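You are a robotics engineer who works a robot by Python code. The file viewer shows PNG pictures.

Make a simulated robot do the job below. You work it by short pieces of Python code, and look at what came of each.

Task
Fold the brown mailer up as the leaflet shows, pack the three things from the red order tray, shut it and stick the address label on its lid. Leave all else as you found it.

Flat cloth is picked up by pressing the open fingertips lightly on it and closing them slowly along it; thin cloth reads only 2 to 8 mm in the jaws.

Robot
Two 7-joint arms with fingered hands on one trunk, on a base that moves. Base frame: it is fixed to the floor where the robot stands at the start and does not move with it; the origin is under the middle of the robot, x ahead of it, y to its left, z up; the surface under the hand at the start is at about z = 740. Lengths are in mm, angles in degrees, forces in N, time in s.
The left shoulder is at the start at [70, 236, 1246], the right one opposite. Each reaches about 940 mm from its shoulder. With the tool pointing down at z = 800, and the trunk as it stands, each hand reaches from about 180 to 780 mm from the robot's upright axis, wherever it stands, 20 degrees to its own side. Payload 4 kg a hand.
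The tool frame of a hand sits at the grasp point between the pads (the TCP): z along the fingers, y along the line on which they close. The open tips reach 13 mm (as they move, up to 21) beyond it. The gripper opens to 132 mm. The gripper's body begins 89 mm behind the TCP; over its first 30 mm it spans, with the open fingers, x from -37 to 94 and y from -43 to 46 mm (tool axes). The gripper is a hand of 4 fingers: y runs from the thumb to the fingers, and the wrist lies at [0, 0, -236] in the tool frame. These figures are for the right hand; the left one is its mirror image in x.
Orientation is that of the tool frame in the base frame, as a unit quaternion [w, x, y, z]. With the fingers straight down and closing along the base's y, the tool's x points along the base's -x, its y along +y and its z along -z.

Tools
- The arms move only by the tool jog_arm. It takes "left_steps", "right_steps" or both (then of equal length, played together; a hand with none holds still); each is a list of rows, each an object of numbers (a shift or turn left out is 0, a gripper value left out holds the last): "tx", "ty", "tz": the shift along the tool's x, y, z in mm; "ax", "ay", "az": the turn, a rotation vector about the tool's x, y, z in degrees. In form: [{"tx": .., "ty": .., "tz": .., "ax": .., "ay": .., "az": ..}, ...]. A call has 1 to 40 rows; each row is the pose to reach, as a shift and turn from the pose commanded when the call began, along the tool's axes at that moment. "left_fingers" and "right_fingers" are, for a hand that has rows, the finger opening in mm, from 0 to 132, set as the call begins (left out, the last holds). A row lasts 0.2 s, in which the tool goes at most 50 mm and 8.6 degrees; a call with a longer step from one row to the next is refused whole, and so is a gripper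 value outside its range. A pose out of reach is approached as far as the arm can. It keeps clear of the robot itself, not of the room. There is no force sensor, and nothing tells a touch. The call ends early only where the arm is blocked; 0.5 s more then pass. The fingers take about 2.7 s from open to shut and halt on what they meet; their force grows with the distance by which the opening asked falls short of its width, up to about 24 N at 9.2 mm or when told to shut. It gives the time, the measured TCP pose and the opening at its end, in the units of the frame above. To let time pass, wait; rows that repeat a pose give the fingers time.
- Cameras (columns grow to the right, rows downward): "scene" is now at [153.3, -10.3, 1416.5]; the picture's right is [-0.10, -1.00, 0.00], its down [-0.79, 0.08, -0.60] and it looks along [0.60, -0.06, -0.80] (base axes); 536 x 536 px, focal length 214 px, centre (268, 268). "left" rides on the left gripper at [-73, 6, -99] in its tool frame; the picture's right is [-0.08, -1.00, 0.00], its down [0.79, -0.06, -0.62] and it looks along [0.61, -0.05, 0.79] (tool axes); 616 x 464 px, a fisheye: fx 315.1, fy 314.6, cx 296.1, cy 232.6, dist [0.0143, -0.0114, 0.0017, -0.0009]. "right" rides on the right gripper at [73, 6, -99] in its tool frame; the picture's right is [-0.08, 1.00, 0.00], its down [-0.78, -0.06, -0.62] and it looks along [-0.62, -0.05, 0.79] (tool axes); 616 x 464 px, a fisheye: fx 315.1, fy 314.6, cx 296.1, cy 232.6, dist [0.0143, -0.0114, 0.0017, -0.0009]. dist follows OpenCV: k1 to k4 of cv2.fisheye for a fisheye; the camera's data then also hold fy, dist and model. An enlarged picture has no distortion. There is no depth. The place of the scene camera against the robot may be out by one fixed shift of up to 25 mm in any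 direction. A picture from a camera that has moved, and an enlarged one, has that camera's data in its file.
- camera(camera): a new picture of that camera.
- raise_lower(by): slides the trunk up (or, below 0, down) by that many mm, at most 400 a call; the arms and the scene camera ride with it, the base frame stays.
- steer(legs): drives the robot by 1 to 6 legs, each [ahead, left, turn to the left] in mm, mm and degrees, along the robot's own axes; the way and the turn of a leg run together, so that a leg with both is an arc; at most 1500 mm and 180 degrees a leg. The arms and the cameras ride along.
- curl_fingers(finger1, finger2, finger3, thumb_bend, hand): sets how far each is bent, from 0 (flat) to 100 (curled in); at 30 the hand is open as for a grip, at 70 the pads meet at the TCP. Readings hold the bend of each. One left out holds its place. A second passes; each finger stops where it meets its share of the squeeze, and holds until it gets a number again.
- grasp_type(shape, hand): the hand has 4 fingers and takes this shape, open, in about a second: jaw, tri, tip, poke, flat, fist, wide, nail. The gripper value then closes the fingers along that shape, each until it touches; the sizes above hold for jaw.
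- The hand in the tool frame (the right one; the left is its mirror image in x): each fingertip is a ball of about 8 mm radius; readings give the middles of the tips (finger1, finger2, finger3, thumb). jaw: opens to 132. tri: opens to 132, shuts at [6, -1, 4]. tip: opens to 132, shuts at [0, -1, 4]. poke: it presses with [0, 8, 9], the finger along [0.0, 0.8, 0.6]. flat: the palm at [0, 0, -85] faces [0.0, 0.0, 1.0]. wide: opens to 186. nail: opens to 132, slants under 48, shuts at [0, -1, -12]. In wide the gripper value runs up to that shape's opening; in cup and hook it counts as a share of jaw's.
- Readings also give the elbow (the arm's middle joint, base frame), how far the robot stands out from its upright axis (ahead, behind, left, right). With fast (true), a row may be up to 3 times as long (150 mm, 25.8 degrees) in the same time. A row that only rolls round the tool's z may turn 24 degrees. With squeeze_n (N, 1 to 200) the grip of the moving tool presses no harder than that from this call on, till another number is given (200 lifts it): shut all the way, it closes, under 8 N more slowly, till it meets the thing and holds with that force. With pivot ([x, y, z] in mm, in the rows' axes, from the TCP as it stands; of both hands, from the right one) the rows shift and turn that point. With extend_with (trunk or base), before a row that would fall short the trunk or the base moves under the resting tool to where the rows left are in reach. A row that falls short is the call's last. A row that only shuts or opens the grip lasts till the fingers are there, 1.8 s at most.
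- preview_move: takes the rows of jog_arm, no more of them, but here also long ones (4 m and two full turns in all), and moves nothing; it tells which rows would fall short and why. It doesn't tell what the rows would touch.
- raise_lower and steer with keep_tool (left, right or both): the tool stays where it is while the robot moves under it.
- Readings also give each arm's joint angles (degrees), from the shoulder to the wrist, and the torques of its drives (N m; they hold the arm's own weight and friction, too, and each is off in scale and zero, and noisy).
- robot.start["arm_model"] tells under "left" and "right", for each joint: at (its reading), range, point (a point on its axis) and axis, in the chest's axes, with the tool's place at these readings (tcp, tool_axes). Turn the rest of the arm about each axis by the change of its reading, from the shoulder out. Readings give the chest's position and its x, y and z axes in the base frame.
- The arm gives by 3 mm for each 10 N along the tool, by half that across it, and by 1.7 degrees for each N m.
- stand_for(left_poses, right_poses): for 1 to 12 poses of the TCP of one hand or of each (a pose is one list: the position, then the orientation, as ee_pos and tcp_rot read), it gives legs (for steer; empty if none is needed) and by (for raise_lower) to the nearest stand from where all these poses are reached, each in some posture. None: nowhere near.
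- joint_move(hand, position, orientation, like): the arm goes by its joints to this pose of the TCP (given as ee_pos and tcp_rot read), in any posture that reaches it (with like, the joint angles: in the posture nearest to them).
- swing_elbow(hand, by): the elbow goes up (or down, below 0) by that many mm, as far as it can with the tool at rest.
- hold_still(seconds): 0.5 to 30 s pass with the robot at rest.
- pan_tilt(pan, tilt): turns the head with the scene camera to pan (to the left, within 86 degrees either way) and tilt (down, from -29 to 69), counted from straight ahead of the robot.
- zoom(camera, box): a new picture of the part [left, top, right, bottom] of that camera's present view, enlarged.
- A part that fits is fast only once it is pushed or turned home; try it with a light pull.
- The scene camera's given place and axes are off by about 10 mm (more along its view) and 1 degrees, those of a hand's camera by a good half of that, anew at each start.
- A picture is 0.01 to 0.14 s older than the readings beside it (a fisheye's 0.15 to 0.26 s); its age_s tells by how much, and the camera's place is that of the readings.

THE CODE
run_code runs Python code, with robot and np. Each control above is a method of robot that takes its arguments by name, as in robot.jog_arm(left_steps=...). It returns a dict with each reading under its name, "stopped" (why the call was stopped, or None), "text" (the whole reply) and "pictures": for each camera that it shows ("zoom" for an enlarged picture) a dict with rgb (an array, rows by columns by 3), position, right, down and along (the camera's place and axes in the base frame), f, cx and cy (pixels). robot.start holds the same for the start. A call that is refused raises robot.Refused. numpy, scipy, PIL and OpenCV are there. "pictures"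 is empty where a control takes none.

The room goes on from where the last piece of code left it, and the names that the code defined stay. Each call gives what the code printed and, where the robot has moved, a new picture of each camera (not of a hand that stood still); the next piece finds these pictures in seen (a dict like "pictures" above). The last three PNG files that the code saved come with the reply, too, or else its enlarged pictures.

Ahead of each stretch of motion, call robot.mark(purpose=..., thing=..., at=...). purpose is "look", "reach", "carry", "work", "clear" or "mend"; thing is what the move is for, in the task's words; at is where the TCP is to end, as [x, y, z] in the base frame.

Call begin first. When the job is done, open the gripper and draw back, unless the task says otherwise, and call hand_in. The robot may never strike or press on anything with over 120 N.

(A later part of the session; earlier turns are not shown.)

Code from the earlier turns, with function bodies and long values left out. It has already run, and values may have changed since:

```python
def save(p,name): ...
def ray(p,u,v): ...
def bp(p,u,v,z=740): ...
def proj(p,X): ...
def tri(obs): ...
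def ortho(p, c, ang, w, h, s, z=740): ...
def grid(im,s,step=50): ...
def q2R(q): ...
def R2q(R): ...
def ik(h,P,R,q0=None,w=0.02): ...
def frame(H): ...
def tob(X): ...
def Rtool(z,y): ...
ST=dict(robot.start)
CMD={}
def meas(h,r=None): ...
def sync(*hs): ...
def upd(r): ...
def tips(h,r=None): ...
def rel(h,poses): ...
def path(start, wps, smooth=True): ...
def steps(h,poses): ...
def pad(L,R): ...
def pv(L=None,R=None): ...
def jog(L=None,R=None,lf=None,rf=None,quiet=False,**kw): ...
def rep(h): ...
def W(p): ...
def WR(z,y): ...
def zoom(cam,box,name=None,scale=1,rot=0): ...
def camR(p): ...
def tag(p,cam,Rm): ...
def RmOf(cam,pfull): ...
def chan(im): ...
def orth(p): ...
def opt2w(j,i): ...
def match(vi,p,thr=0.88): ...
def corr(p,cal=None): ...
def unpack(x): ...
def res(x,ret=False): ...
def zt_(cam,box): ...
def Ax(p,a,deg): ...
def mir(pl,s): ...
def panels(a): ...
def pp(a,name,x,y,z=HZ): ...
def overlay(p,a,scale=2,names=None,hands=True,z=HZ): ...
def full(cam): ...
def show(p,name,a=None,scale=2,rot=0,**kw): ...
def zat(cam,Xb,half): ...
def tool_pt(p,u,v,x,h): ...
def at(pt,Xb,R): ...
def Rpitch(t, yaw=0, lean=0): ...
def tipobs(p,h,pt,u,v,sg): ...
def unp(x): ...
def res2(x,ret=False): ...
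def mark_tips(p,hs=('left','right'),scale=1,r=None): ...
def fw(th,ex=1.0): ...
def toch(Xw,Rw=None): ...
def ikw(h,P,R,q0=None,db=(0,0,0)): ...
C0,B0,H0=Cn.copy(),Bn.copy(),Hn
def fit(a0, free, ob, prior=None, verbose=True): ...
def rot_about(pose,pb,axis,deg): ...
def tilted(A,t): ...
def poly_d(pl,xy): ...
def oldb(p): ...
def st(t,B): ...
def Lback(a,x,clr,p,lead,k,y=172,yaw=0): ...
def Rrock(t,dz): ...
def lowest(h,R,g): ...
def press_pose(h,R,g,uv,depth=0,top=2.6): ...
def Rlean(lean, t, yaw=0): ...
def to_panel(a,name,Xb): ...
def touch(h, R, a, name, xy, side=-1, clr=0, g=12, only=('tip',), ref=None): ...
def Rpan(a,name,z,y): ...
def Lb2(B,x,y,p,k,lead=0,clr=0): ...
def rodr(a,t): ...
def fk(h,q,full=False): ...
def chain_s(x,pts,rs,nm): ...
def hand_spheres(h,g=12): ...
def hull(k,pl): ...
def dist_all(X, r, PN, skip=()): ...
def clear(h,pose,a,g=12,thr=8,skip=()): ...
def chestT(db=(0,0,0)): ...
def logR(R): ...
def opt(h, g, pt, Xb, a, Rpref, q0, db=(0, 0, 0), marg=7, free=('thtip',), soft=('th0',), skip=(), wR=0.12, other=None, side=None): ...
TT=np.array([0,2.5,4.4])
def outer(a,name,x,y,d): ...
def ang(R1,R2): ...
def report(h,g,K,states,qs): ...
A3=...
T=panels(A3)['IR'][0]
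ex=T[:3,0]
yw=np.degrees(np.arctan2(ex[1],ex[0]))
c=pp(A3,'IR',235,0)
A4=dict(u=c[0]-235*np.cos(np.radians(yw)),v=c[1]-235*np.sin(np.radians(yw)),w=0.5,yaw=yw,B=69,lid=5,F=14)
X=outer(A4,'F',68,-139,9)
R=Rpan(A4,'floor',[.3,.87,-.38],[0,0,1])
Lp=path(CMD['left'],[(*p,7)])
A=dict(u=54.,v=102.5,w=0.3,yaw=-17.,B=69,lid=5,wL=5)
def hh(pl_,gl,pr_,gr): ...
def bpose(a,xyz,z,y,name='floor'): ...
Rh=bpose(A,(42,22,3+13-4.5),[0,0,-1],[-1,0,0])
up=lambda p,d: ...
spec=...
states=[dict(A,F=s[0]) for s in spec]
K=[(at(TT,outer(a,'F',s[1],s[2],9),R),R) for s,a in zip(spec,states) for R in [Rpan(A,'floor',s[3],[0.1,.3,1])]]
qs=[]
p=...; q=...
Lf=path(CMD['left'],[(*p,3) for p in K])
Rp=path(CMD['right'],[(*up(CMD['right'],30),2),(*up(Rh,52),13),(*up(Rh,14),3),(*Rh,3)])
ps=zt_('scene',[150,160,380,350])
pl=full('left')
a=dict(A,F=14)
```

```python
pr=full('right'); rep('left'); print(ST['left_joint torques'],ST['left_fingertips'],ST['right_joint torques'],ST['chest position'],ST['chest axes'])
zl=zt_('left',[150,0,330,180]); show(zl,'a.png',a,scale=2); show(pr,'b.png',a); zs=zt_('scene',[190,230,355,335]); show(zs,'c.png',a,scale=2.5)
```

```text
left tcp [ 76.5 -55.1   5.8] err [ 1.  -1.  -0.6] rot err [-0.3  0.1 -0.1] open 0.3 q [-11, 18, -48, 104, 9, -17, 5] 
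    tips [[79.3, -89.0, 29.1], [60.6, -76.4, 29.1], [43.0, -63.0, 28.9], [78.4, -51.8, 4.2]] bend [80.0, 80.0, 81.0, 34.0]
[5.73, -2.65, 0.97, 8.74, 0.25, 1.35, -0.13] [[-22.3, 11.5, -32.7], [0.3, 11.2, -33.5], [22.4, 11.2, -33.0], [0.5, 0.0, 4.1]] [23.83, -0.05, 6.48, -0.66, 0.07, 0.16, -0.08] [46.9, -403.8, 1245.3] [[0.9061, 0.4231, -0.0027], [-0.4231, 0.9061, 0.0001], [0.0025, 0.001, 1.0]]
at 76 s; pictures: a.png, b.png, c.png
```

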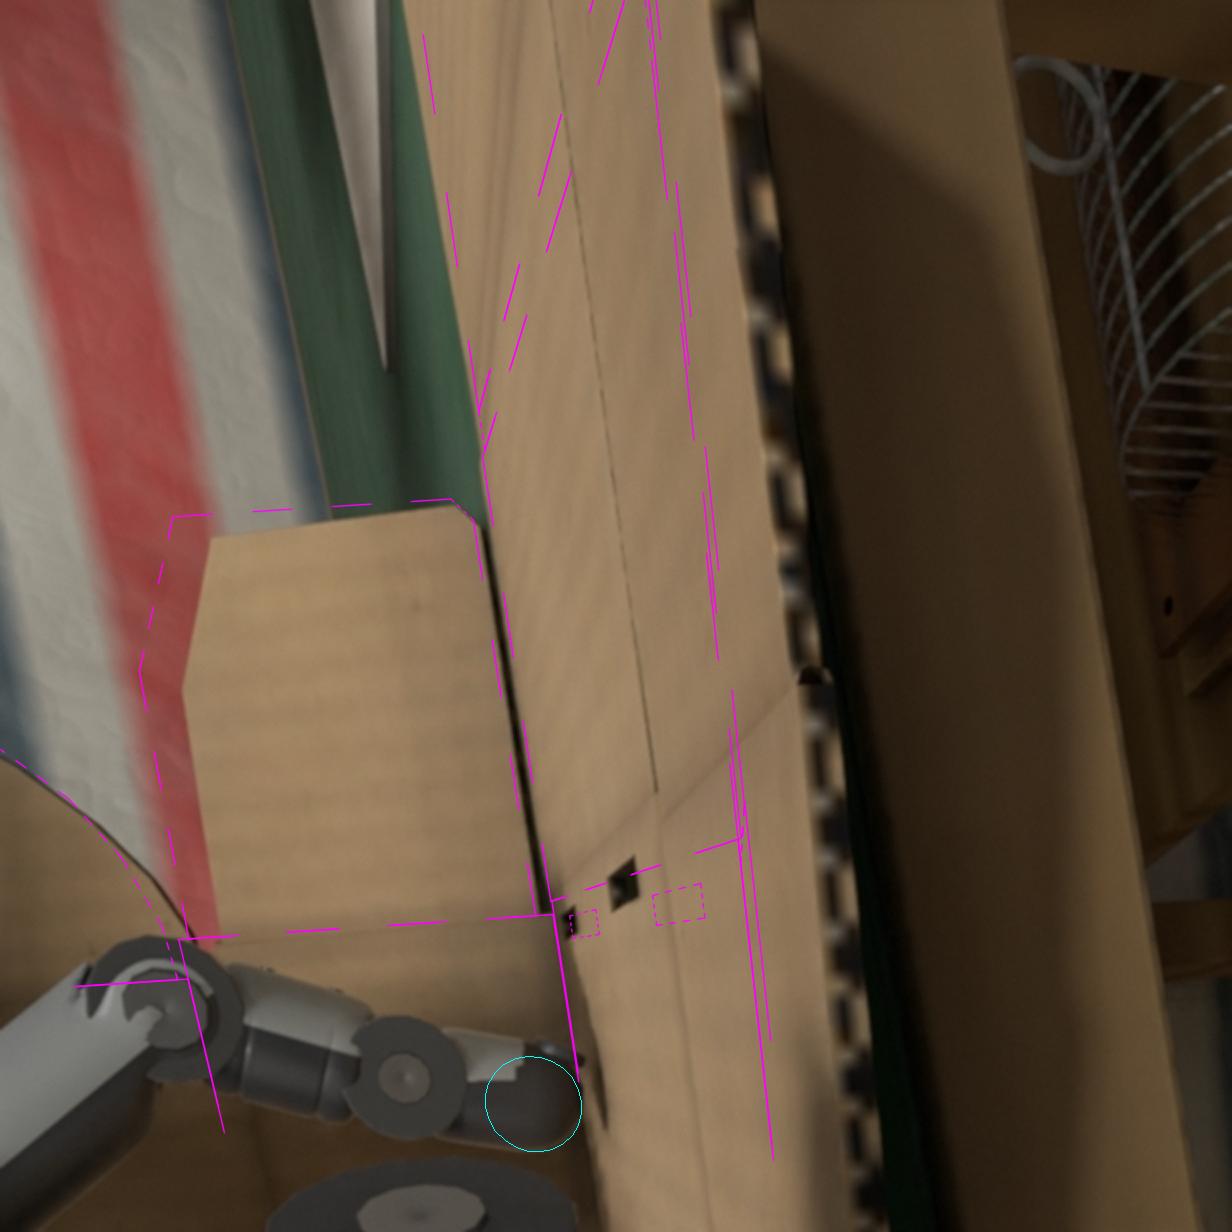

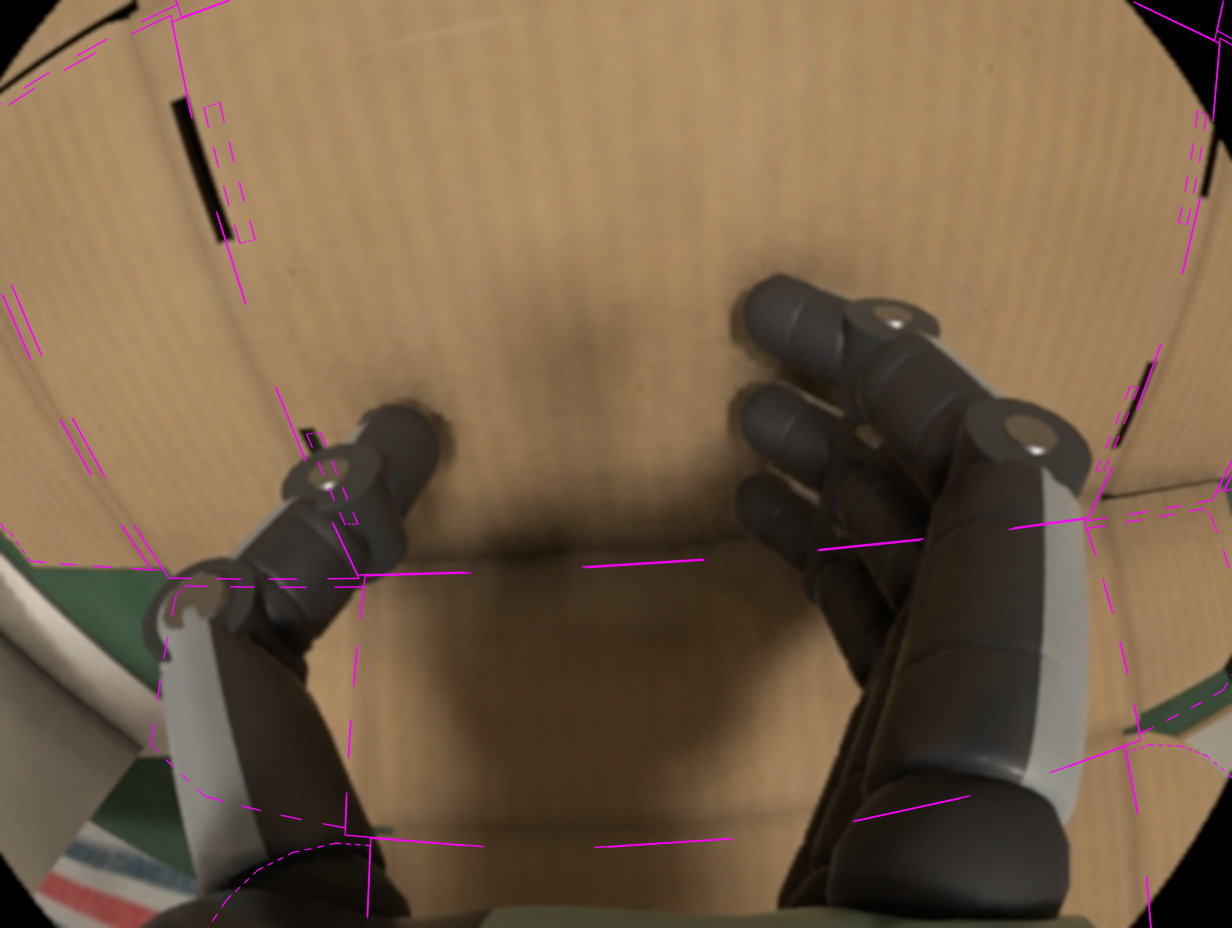

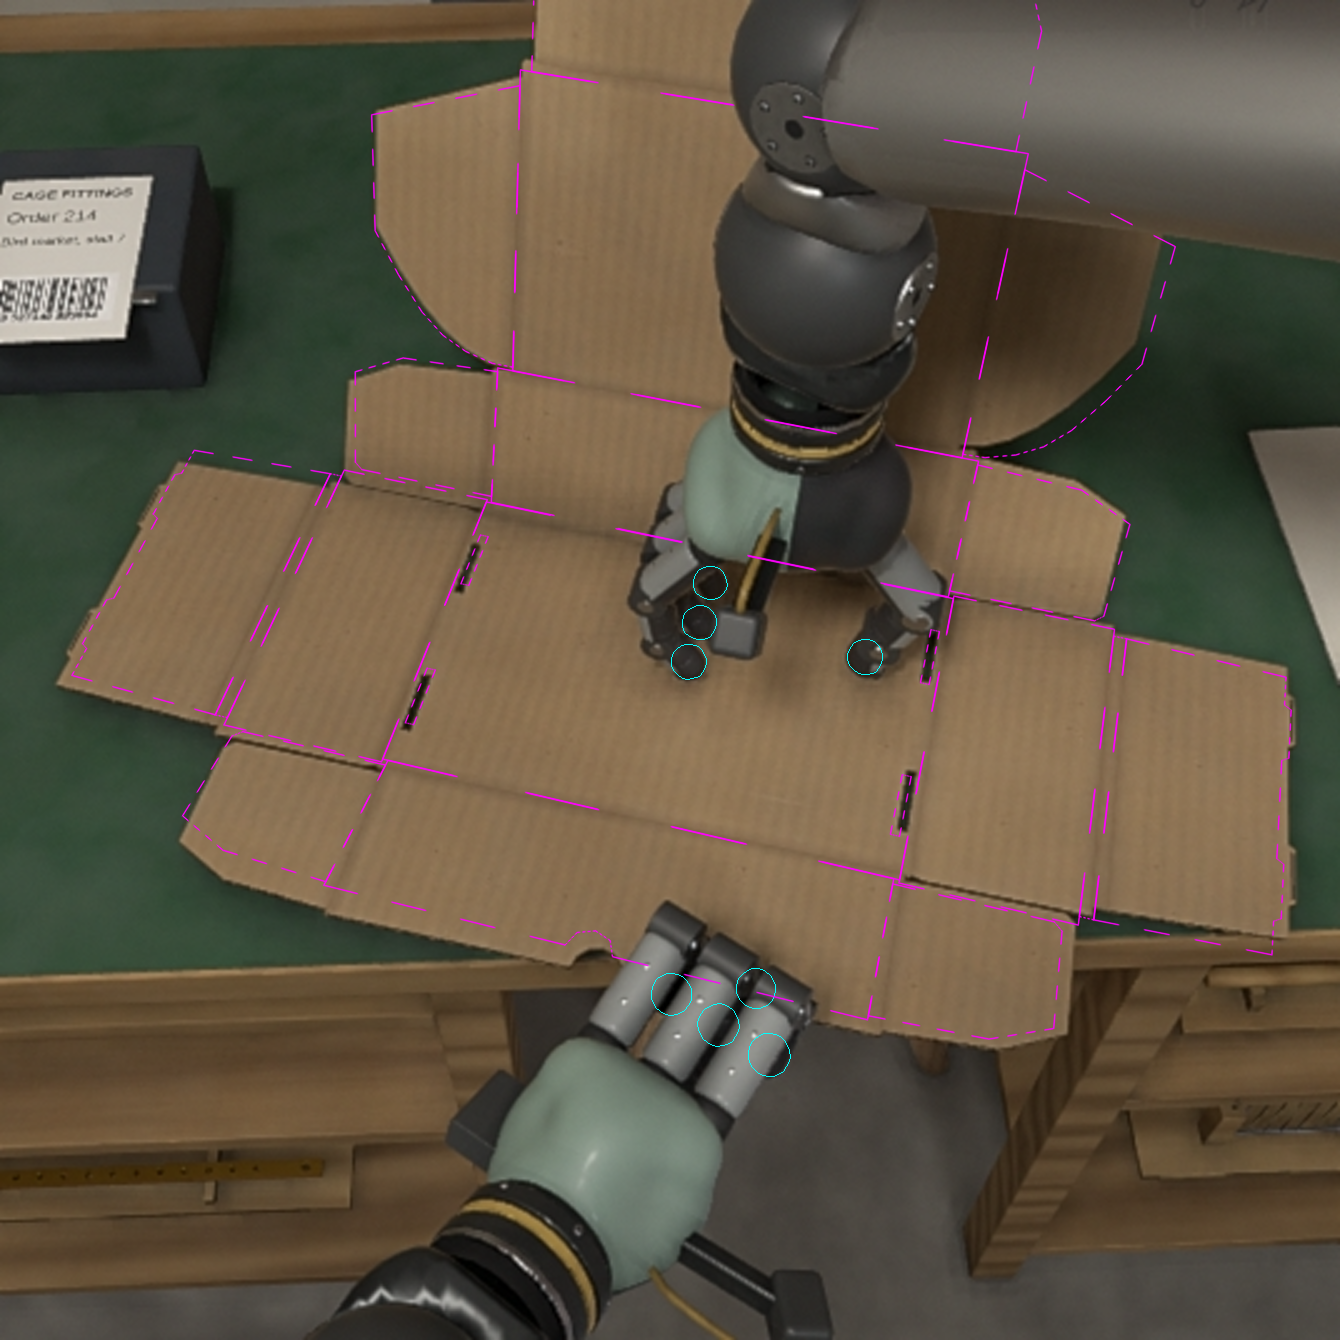

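```python
CMD['right']=up(CMD['right'],5.5)
A.update(yaw=-16.2,v=102.,u=54.)
Rh=(np.r_[Rh[0][:2],C0[2]+11.0],Rh[1])
states=[dict(A,F=s[0]) for s in spec]
K=[(at(TT,outer(a,'F',s[1],s[2],9),R),R) for s,a in zip(spec,states) for R in [Rpan(A,'floor',s[3],[0.1,.3,1])]]
Lf=[CMD['left']]*2+path(CMD['left'],[(*p,3) for p in K])
robot.mark(purpose='work',thing='fold up and crease the front wall of the brown mailer',at=Lf[-1][0].tolist())
r=jog(Lf[:8],path(CMD['right'],[(*Rh,2)])); print(r['left_fingertips'],r['left_joint torques'],r['right_joint torques'])
a=dict(A,F=50); show(zt_('scene',[190,230,355,335]),'a.png',a,scale=2); show(full('left'),'b.png',a)
```

```text
left tcp [ 70.9 -35.7  37.4] err [ 3.5 -3.2 -0.7] rot err [ 0.1  0.2 -0.2] open 0.3 q [-10, 17, -47, 108, 10, -22, 4] 
    tips [[75.0, -69.7, 60.3], [55.8, -57.8, 60.5], [37.8, -45.0, 60.5], [72.4, -32.4, 37.0]] bend [80.0, 80.0, 81.0, 35.0]
right tcp [101.3 114.1  19.5] err [0.7 2.8 8.5] rot err [ 0.4  0.8 -0. ] open 58.6 q [80, 16, -106, 65, -68, -1, 71] 
    tips [[55.2, 104.7, 15.2], [64.7, 124.8, 14.9], [71.2, 147.0, 15.0], [136.5, 103.6, 14.6]] bend [50.0, 52.0, 52.0, 53.0]
[[-22.3, 11.5, -32.7], [0.3, 11.2, -33.5], [22.4, 11.2, -33.0], [0.7, 1.0, 3.5]] [9.83, -2.95, 4.01, 10.9, 1.36, 2.13, -0.14] [16.77, -0.26, 3.55, 1.18, -0.67, 0.6, -0.12]
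at 78 s; pictures: scene, left, a.png, b.png
```

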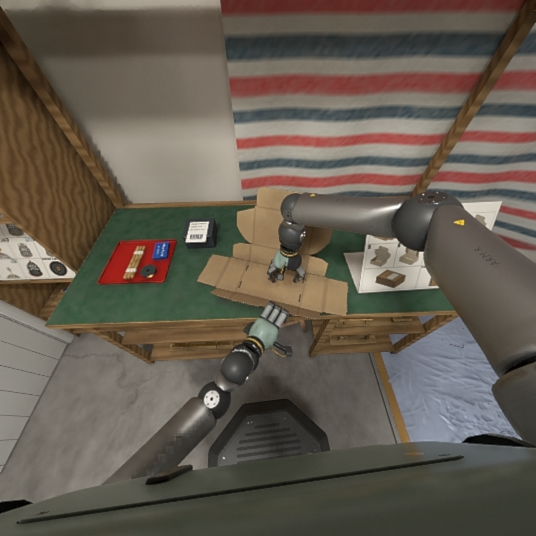

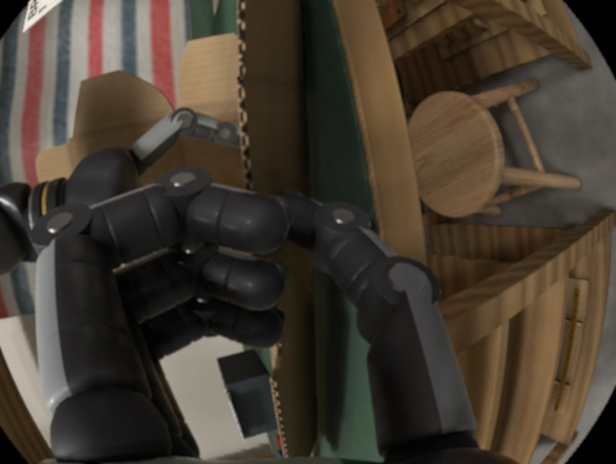

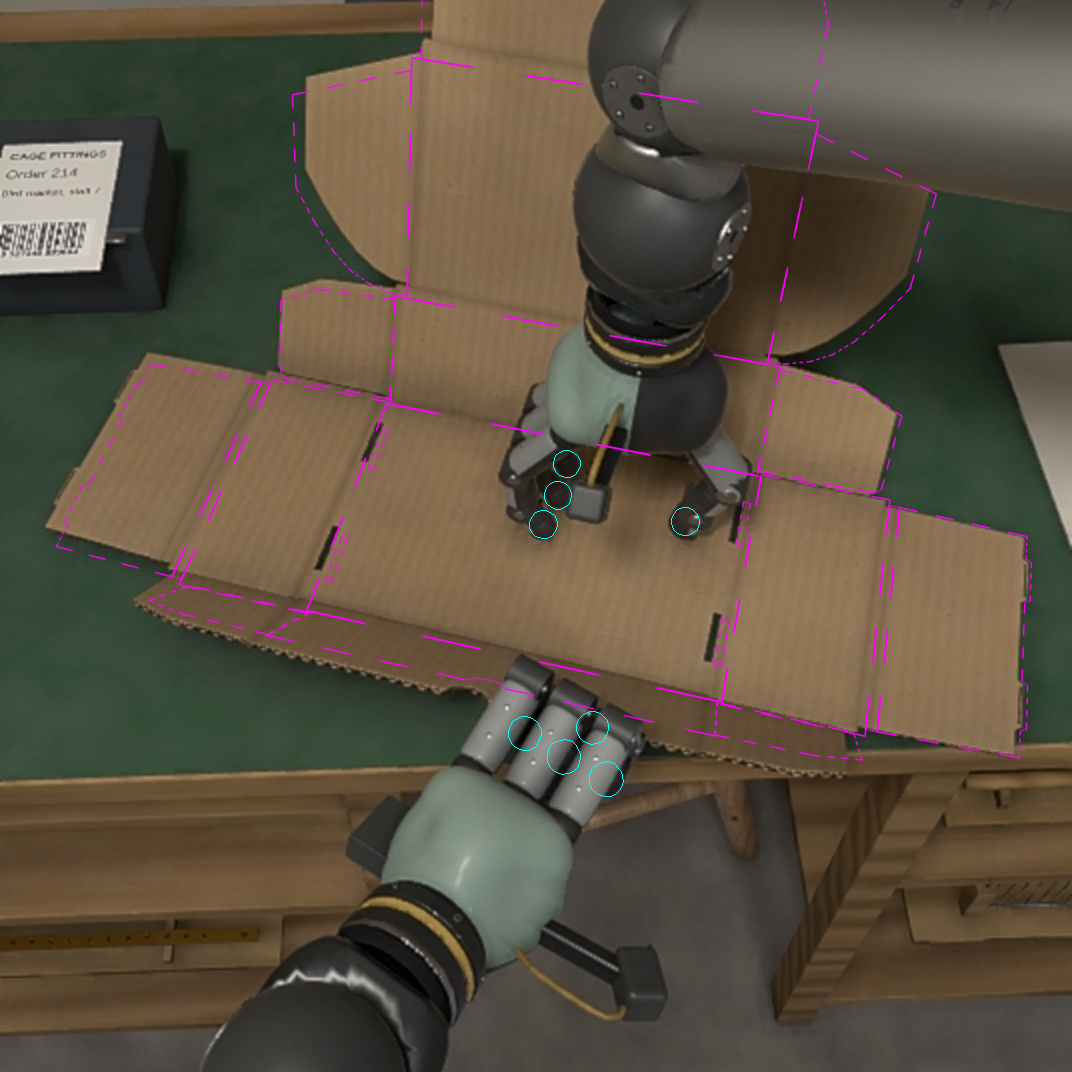

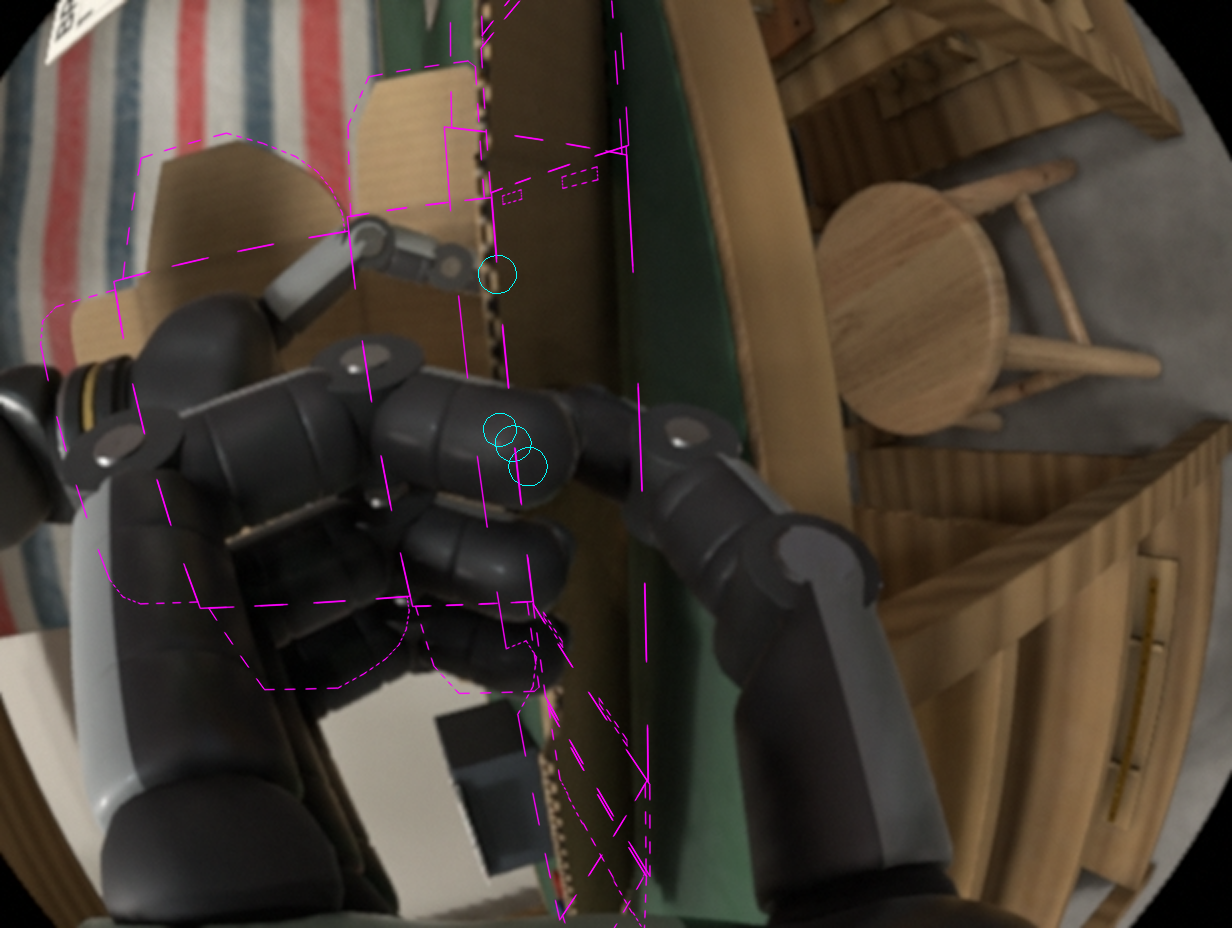

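```python
ps=zt_('scene',[190,230,355,335]); pl=full('left'); pr=full('right')
ob_=[(ps,2,'IL',-272,70.5,148,353),(ps,2,'IL',-272,-70.5,46,527),(ps,2,'floor',-111.5,40.2,373,442),(ps,2,'floor',-111.5,-40.2,327,548),(ps,2,'floor',111.5,-40.2,713,637),(ps,2,'IR',272,70.5,1026,535),(ps,2,'IR',272,-70.5,1015,754),(ps,2,'wL',-172.5,271,306,78),(ps,2,'eBL',-186.5,134,283,290),(ps,2,'eBR',186.5,134,899,414),(ps,2,'eFL',-186.5,-133,136,600),(ps,2,'eFR',186.5,-133,846,775),(pl,2,'wR',172.5,271,163,163),(pl,2,'eBR',186.5,134,373,82),(pl,2,'F',114.5,-150.5,483,160)]
a=fit(dict(A,F=42),['u','v','w','yaw','pitch','roll','F','B'],ob_,prior=dict(w=4))
A.update(u=a['u'],v=a['v'],yaw=a['yaw'])
spec=[(68,22,-133,[.28,.86,-.42]),(86,-15,-133,[.32,.82,-.48]),(102,-42,-135,[.35,.72,-.6]),(118,-45,-137,[.38,.58,-.72]),(135,-45,-138,[.4,.45,-.8])]
states=[dict(A,F=s[0]) for s in spec]
K=[(at(TT,outer(a,'F',s[1],s[2],8),R),R) for s,a in zip(spec,states) for R in [Rpan(A,'floor',s[3],[0.1,.3,1])]]
print([clear('left',p,a,'poke',thr=4) for p,a in zip(K,states)],[hh(p,'poke',meas('right'),60) for p in K])
Lf=path(CMD['left'],[(*p,3) for p in K])
r=jog(Lf[:9]); print(r['left_fingertips'],r['left_joint torques']); rep('right')
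a=dict(A,F=102); show(zt_('scene',[190,230,355,335]),'a.png',a,scale=2); show(full('left'),'b.png',a)
```

```text
{'u': 50.2, 'v': 104.6, 'w': 4.1, 'yaw': -17.2, 'pitch': -2.7, 'roll': 0.0, 'F': 35.8, 'B': 65.2} res [2.1, 1.4, 0.1, 1.1, 1.1, 4.1, 2.0, 1.5, 0.3, 2.1, 1.4, 0.2, 1.2, 0.2, 1.4]
[{'F': ('thtip', -1)}, {'F': ('thtip', -1)}, {'F': ('thtip', -1)}, {'F': ('thtip', -1)}, {'F': ('thtip', -1)}] [('f2c1', 'cam', 49), ('f1c1', 'cam', 44), ('f1c1', 'cam', 49), ('f1c1', 'cam', 42), ('f1c2', 'palm', 32)]
left tcp [-14.2  42.   62.7] err [ 0.7 -1.5  0.6] rot err [0.2 0.3 0. ] open 0.3 q [10, 27, -34, 108, -32, -36, 38] 
    tips [[-10.9, 13.4, 92.1], [-28.4, 27.8, 91.8], [-44.6, 42.8, 90.9], [-12.7, 43.5, 62.5]] bend [80.0, 80.0, 81.0, 35.0]
[[-22.3, 11.5, -32.7], [0.3, 11.2, -33.5], [22.4, 11.2, -33.0], [-0.2, 1.1, 1.8]] [14.73, 0.39, 5.52, 8.01, 1.41, 1.02, -0.13]
right tcp [101.9 114.   16.6] err [1.3 2.8 5.6] rot err [0.6 0.3 0.2] open 58.6 q [80, 16, -106, 66, -68, -2, 71] 
    tips [[60.8, 102.3, 11.6], [65.3, 124.6, 11.7], [71.8, 146.9, 11.9], [138.9, 102.3, 12.6]] bend [53.0, 52.0, 52.0, 52.0]
at 80 s; pictures: scene, left, a.png, b.png
```

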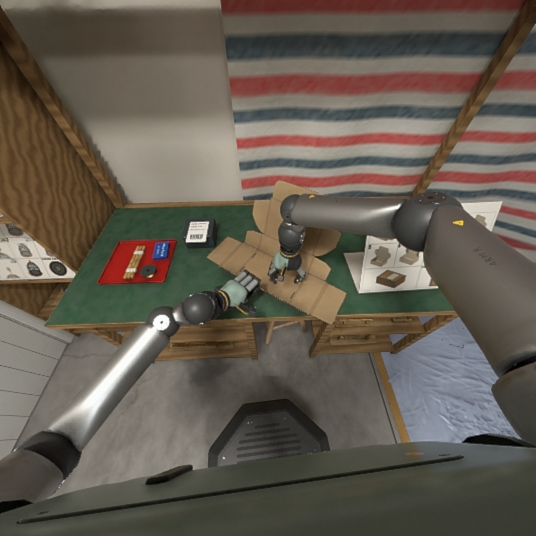

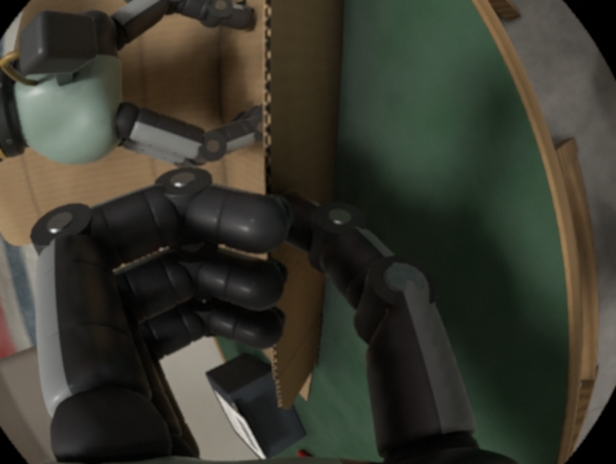

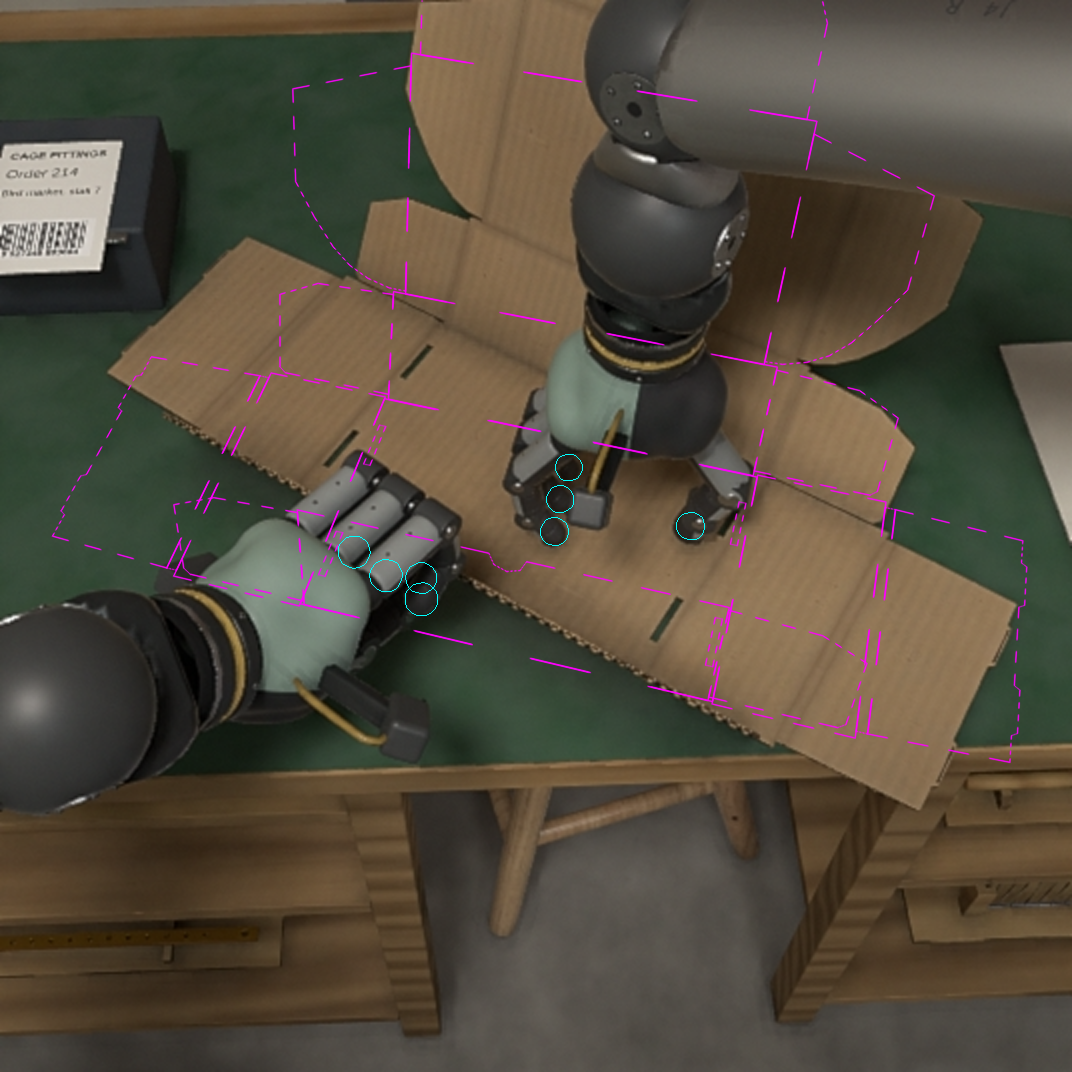

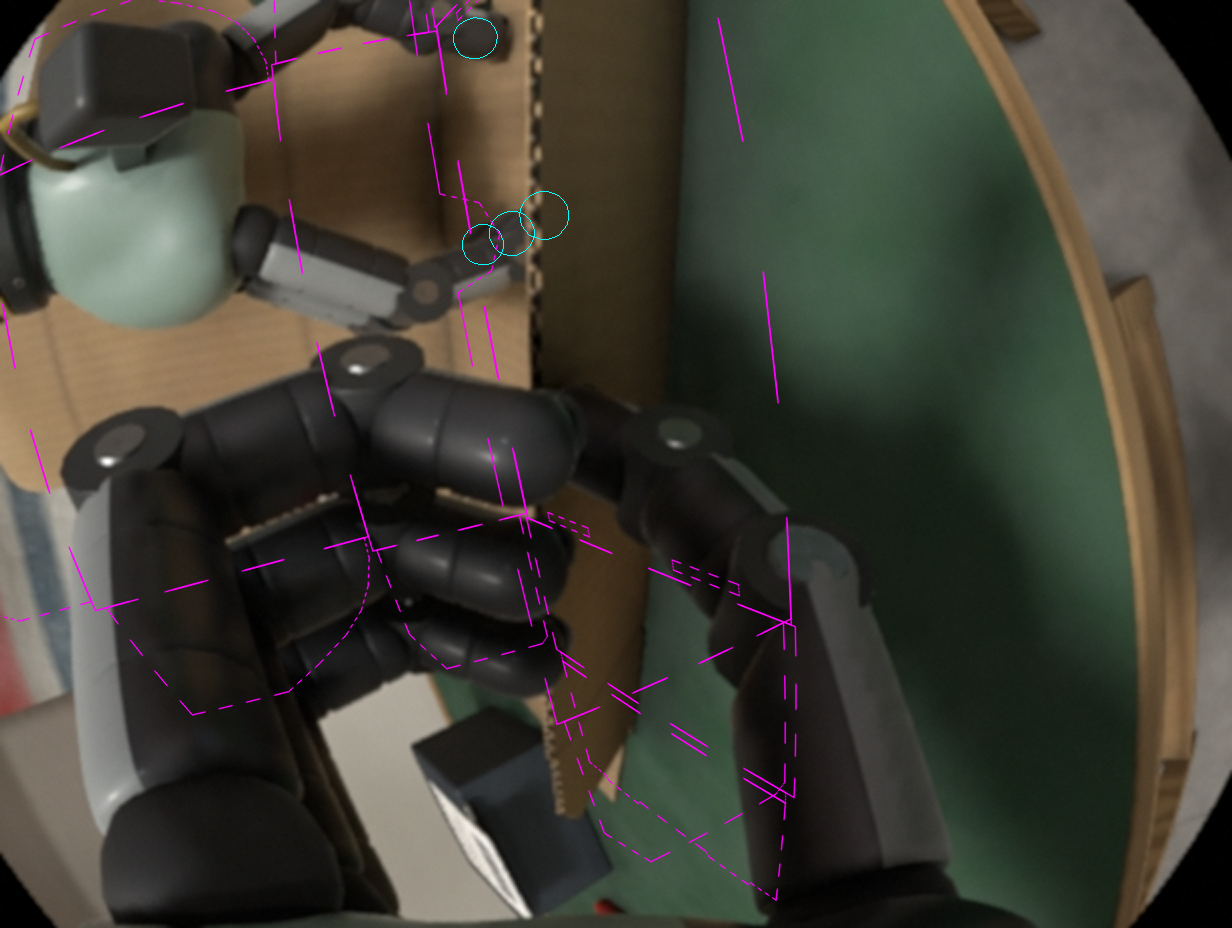

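```python
ps=zt_('scene',[190,230,355,335]); pl=full('left'); pr=full('right')
ob_=[(ps,2,'IL',-272,70.5,247,237),(ps,2,'IL',-272,-70.5,107,372),(ps,2,'floor',-111.5,40.2,417,361),(ps,2,'floor',-111.5,-40.2,341,448),(ps,2,'floor',111.5,-40.2,666,619),(ps,2,'IR',272,70.5,1017,605),(ps,2,'IR',272,-70.5,919,810),(ps,2,'wR',172.5,271,982,214),(ps,2,'eBL',-186.5,134,371,202),(ps,2,'eBR',186.5,134,914,447),(ps,2,'eFL',-186.5,-133,162,414),(pl,2,'eFL',-186.5,-133,580,817),(pl,2,'eFL',-162,-145.5,557,808),(ps,2,'lid',-107,152,482,219),(ps,2,'lid',107,152,797,360)]
a=fit(dict(A,F=70,yaw=-35),['u','v','w','yaw','pitch','F','B'],ob_,prior=dict(w=2,pitch=2))
print('L thumb',to_panel(a,'F',tob(tips('left')[3])),'R tips',[to_panel(a,'floor',tob(t)).round() for t in tips('right')])
print(pp(a,'IL',-272,70.5),pp(a,'IL',-272,-70.5),pp(a,'wR',172,271),pp(a,'IR',272,70))
show(ps,'a.png',a); show(pl,'b.png',a); show(pr,'c.png',a)
```

```text
{'u': 51.0, 'v': 144.2, 'w': 0.4, 'yaw': -34.3, 'pitch': 0.4, 'F': 63.9, 'B': 62.4} res [1.1, 1.9, 0.4, 0.8, 0.3, 1.4, 0.9, 1.4, 1.2, 1.2, 1.5, 2.2, 3.4, 1.2, 1.2]
L thumb [   4.16779965 -149.93513263   -9.78205662] R tips [array([ 32., -29.,  11.]), array([23., -8., 11.]), array([16., 14., 11.]), array([96., 15., 12.])]
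[-133.97603546  355.7103868     2.14214839] [-213.43127205  239.23336581    1.15779069] [280.9101488  176.01464609 180.14677721] [315.13968058  48.73917709   2.13865776]
at 80 s; pictures: a.png, b.png, c.png
```

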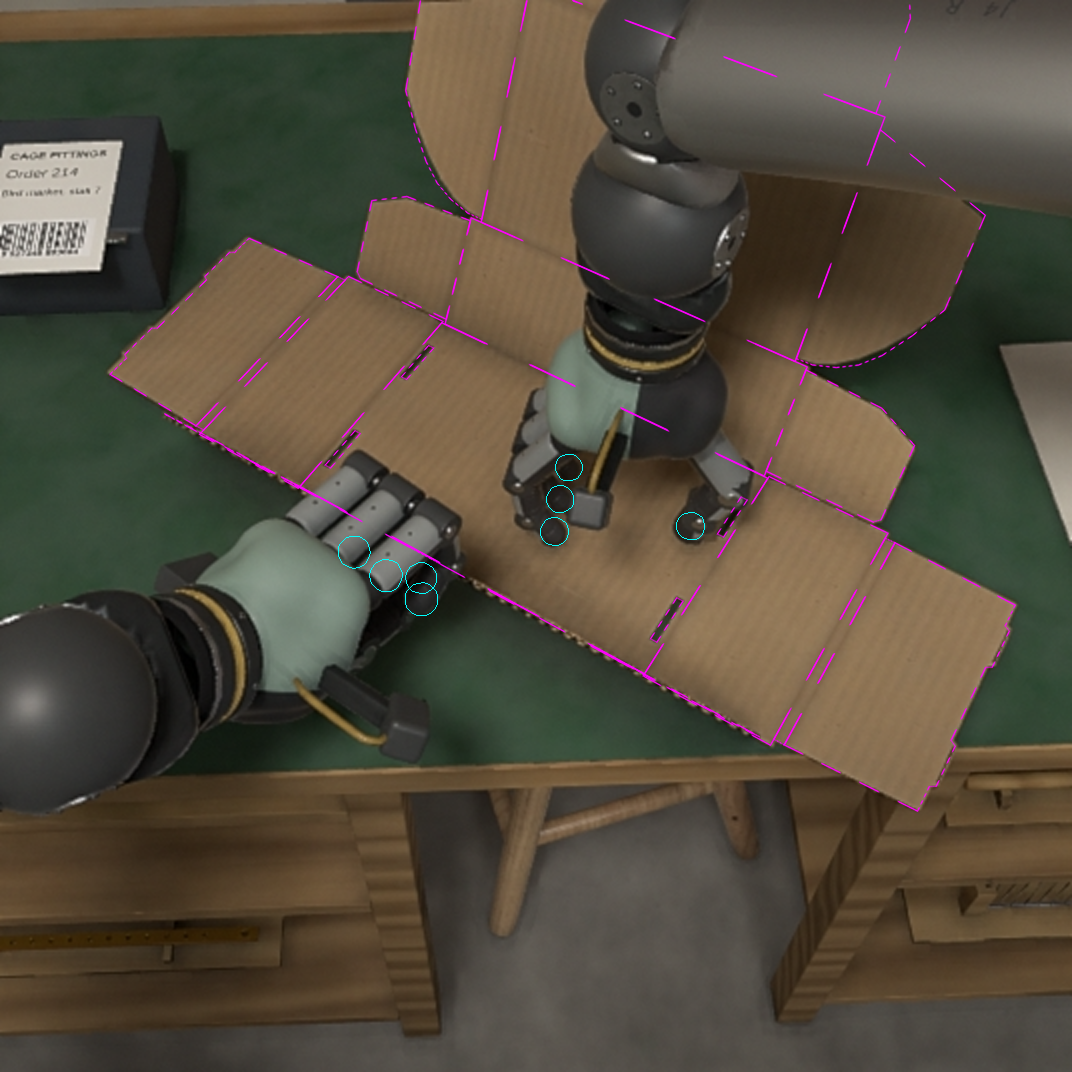

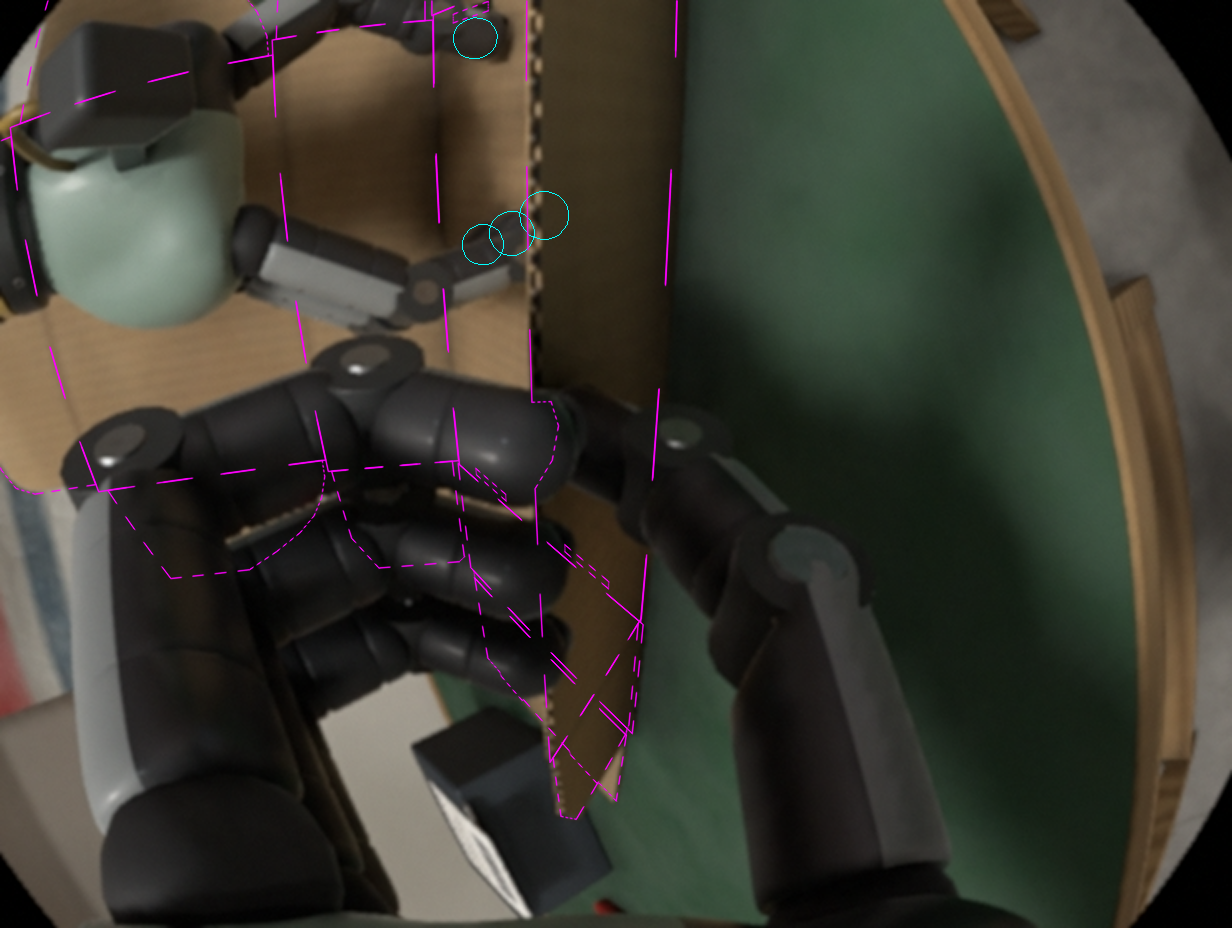

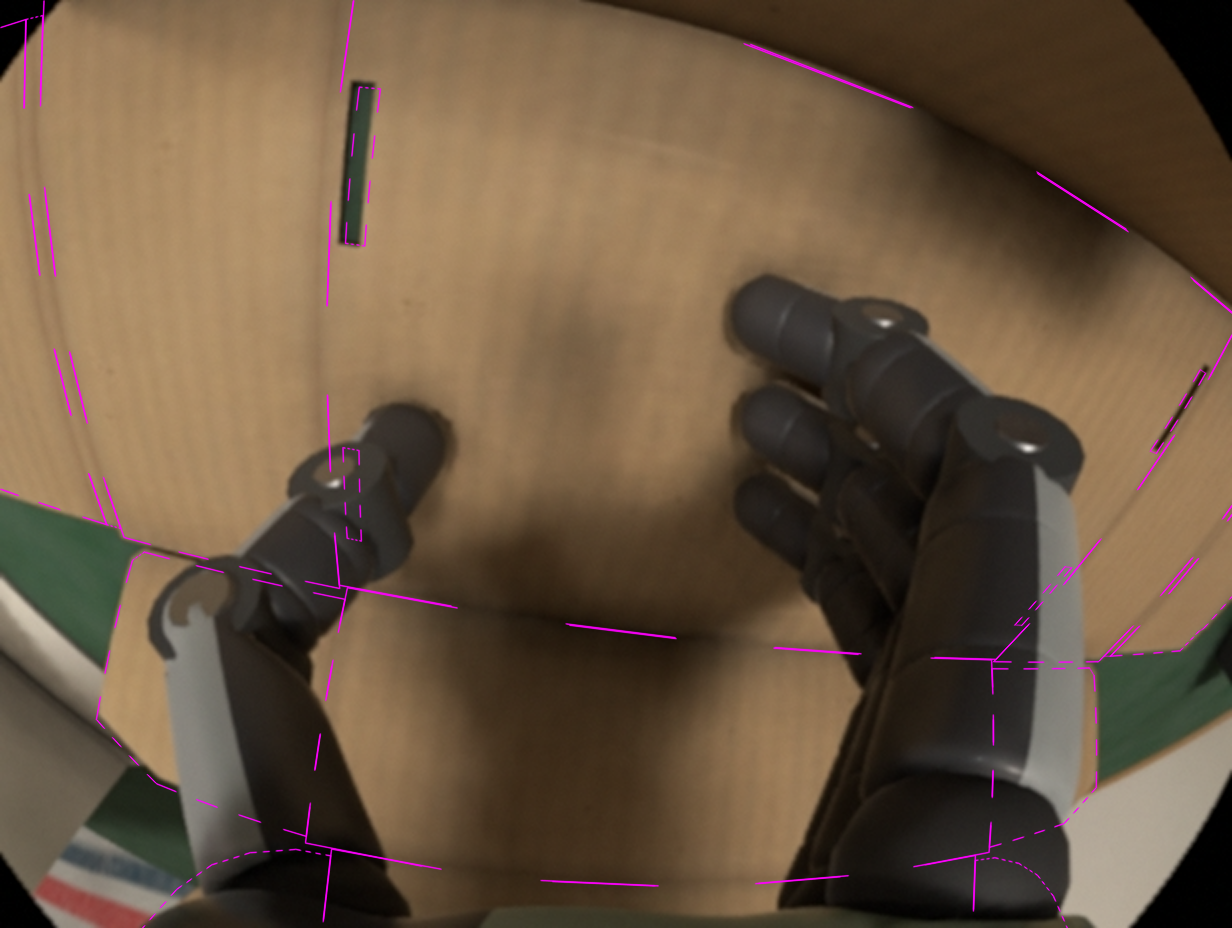

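```python
A=dict(u=51.,v=144.2,w=0.3,yaw=-34.3,B=62.4,lid=5,wL=5)
def LF(F,x,y,z,d=9,yv=(0.05,.3,1)):
    R=Rpan(A,'floor',z,yv); return at(TT,outer(dict(A,F=F),'F',x,y,d),R),R
K=[LF(52,4,-143,[.05,.82,-.57],11),LF(36,3,-135,[.08,.81,-.58],11),LF(28,-12,-134,[.12,.8,-.59],11),LF(28,-36,-136,[.15,.8,-.59],10)]
print([clear('left',p,dict(A,F=f),'poke',thr=4) for p,f in zip(K,(52,36,28,28))])
Lp=path(CMD['left'],[(*K[0],2),(*K[1],2),(*K[2],2),(*K[3],2)])
Rh=bpose(A,(46,26,3+13-7),[0,0,-1],[-1,0,0])
cur=CMD['right']; Rp=[cur]*7+path(cur,[(*up(cur,15),2),(*up(Rh,18),3),(*Rh,3)])
pv(Lp,Rp)
robot.mark(purpose='mend',thing='hold on the floor and thumb on the front wall of the brown mailer',at=Rh[0].tolist())
r=jog(Lp,Rp); print(r['right_joint torques'],r['left_joint torques'])
a=dict(A,F=28); ps=zt_('scene',[190,230,355,335]); pl=full('left'); show(ps,'a.png',a,scale=2); show(pl,'b.png',a)
```

```text
[{'F': ('thtip', 2)}, {'F': ('thtip', 2)}, {'F': ('thtip', 2), 'table': ('th1', 3)}, {'F': ('thtip', 1)}]
L steps 15 (np.float64(13.4), np.float64(2.5))
R steps 15 (np.float64(13.8), np.float64(5.8))
every row is in reach
left fingertips at the last pose, as now bent (base frame): [[492.0, -148.0, 790.0], [502.0, -127.0, 790.0], [511.0, -106.0, 790.0], [522.0, -136.0, 761.0]]
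right fingertips at the last pose, as now bent (base frame): [[647.0, -213.0, 747.0], [670.0, -217.0, 747.0], [692.0, -222.0, 747.0], [653.0, -292.0, 748.0]]
left tcp [-57.5  48.8  19.8] err [ 0.5 -1.1 -0.6] rot err [0.  0.3 0.1] open 0.3 q [9, 31, -34, 101, -31, -25, 33] 
    tips [[-55.4, 19.2, 48.4], [-72.0, 34.5, 48.6], [-87.5, 50.3, 48.3], [-55.3, 51.6, 16.8]] bend [80.0, 80.0, 81.0, 34.0]
right tcp [103.4 139.6  16. ] err [-0.3 -0.1  6.7] rot err [0.5 0.2 0.3] open 60.1 q [79, 13, -105, 55, -69, 0, 82] 
    tips [[58.6, 141.6, 11.1], [71.6, 160.5, 11.1], [84.3, 179.9, 11.2], [136.2, 117.5, 11.2]] bend [52.0, 52.0, 52.0, 52.0]
[20.09, 0.09, 3.67, -0.29, 0.17, 0.06, 0.0] [13.14, 3.09, 5.51, 7.3, 0.86, 0.69, -0.13]
at 85 s; pictures: scene, right, left, a.png, b.png
```

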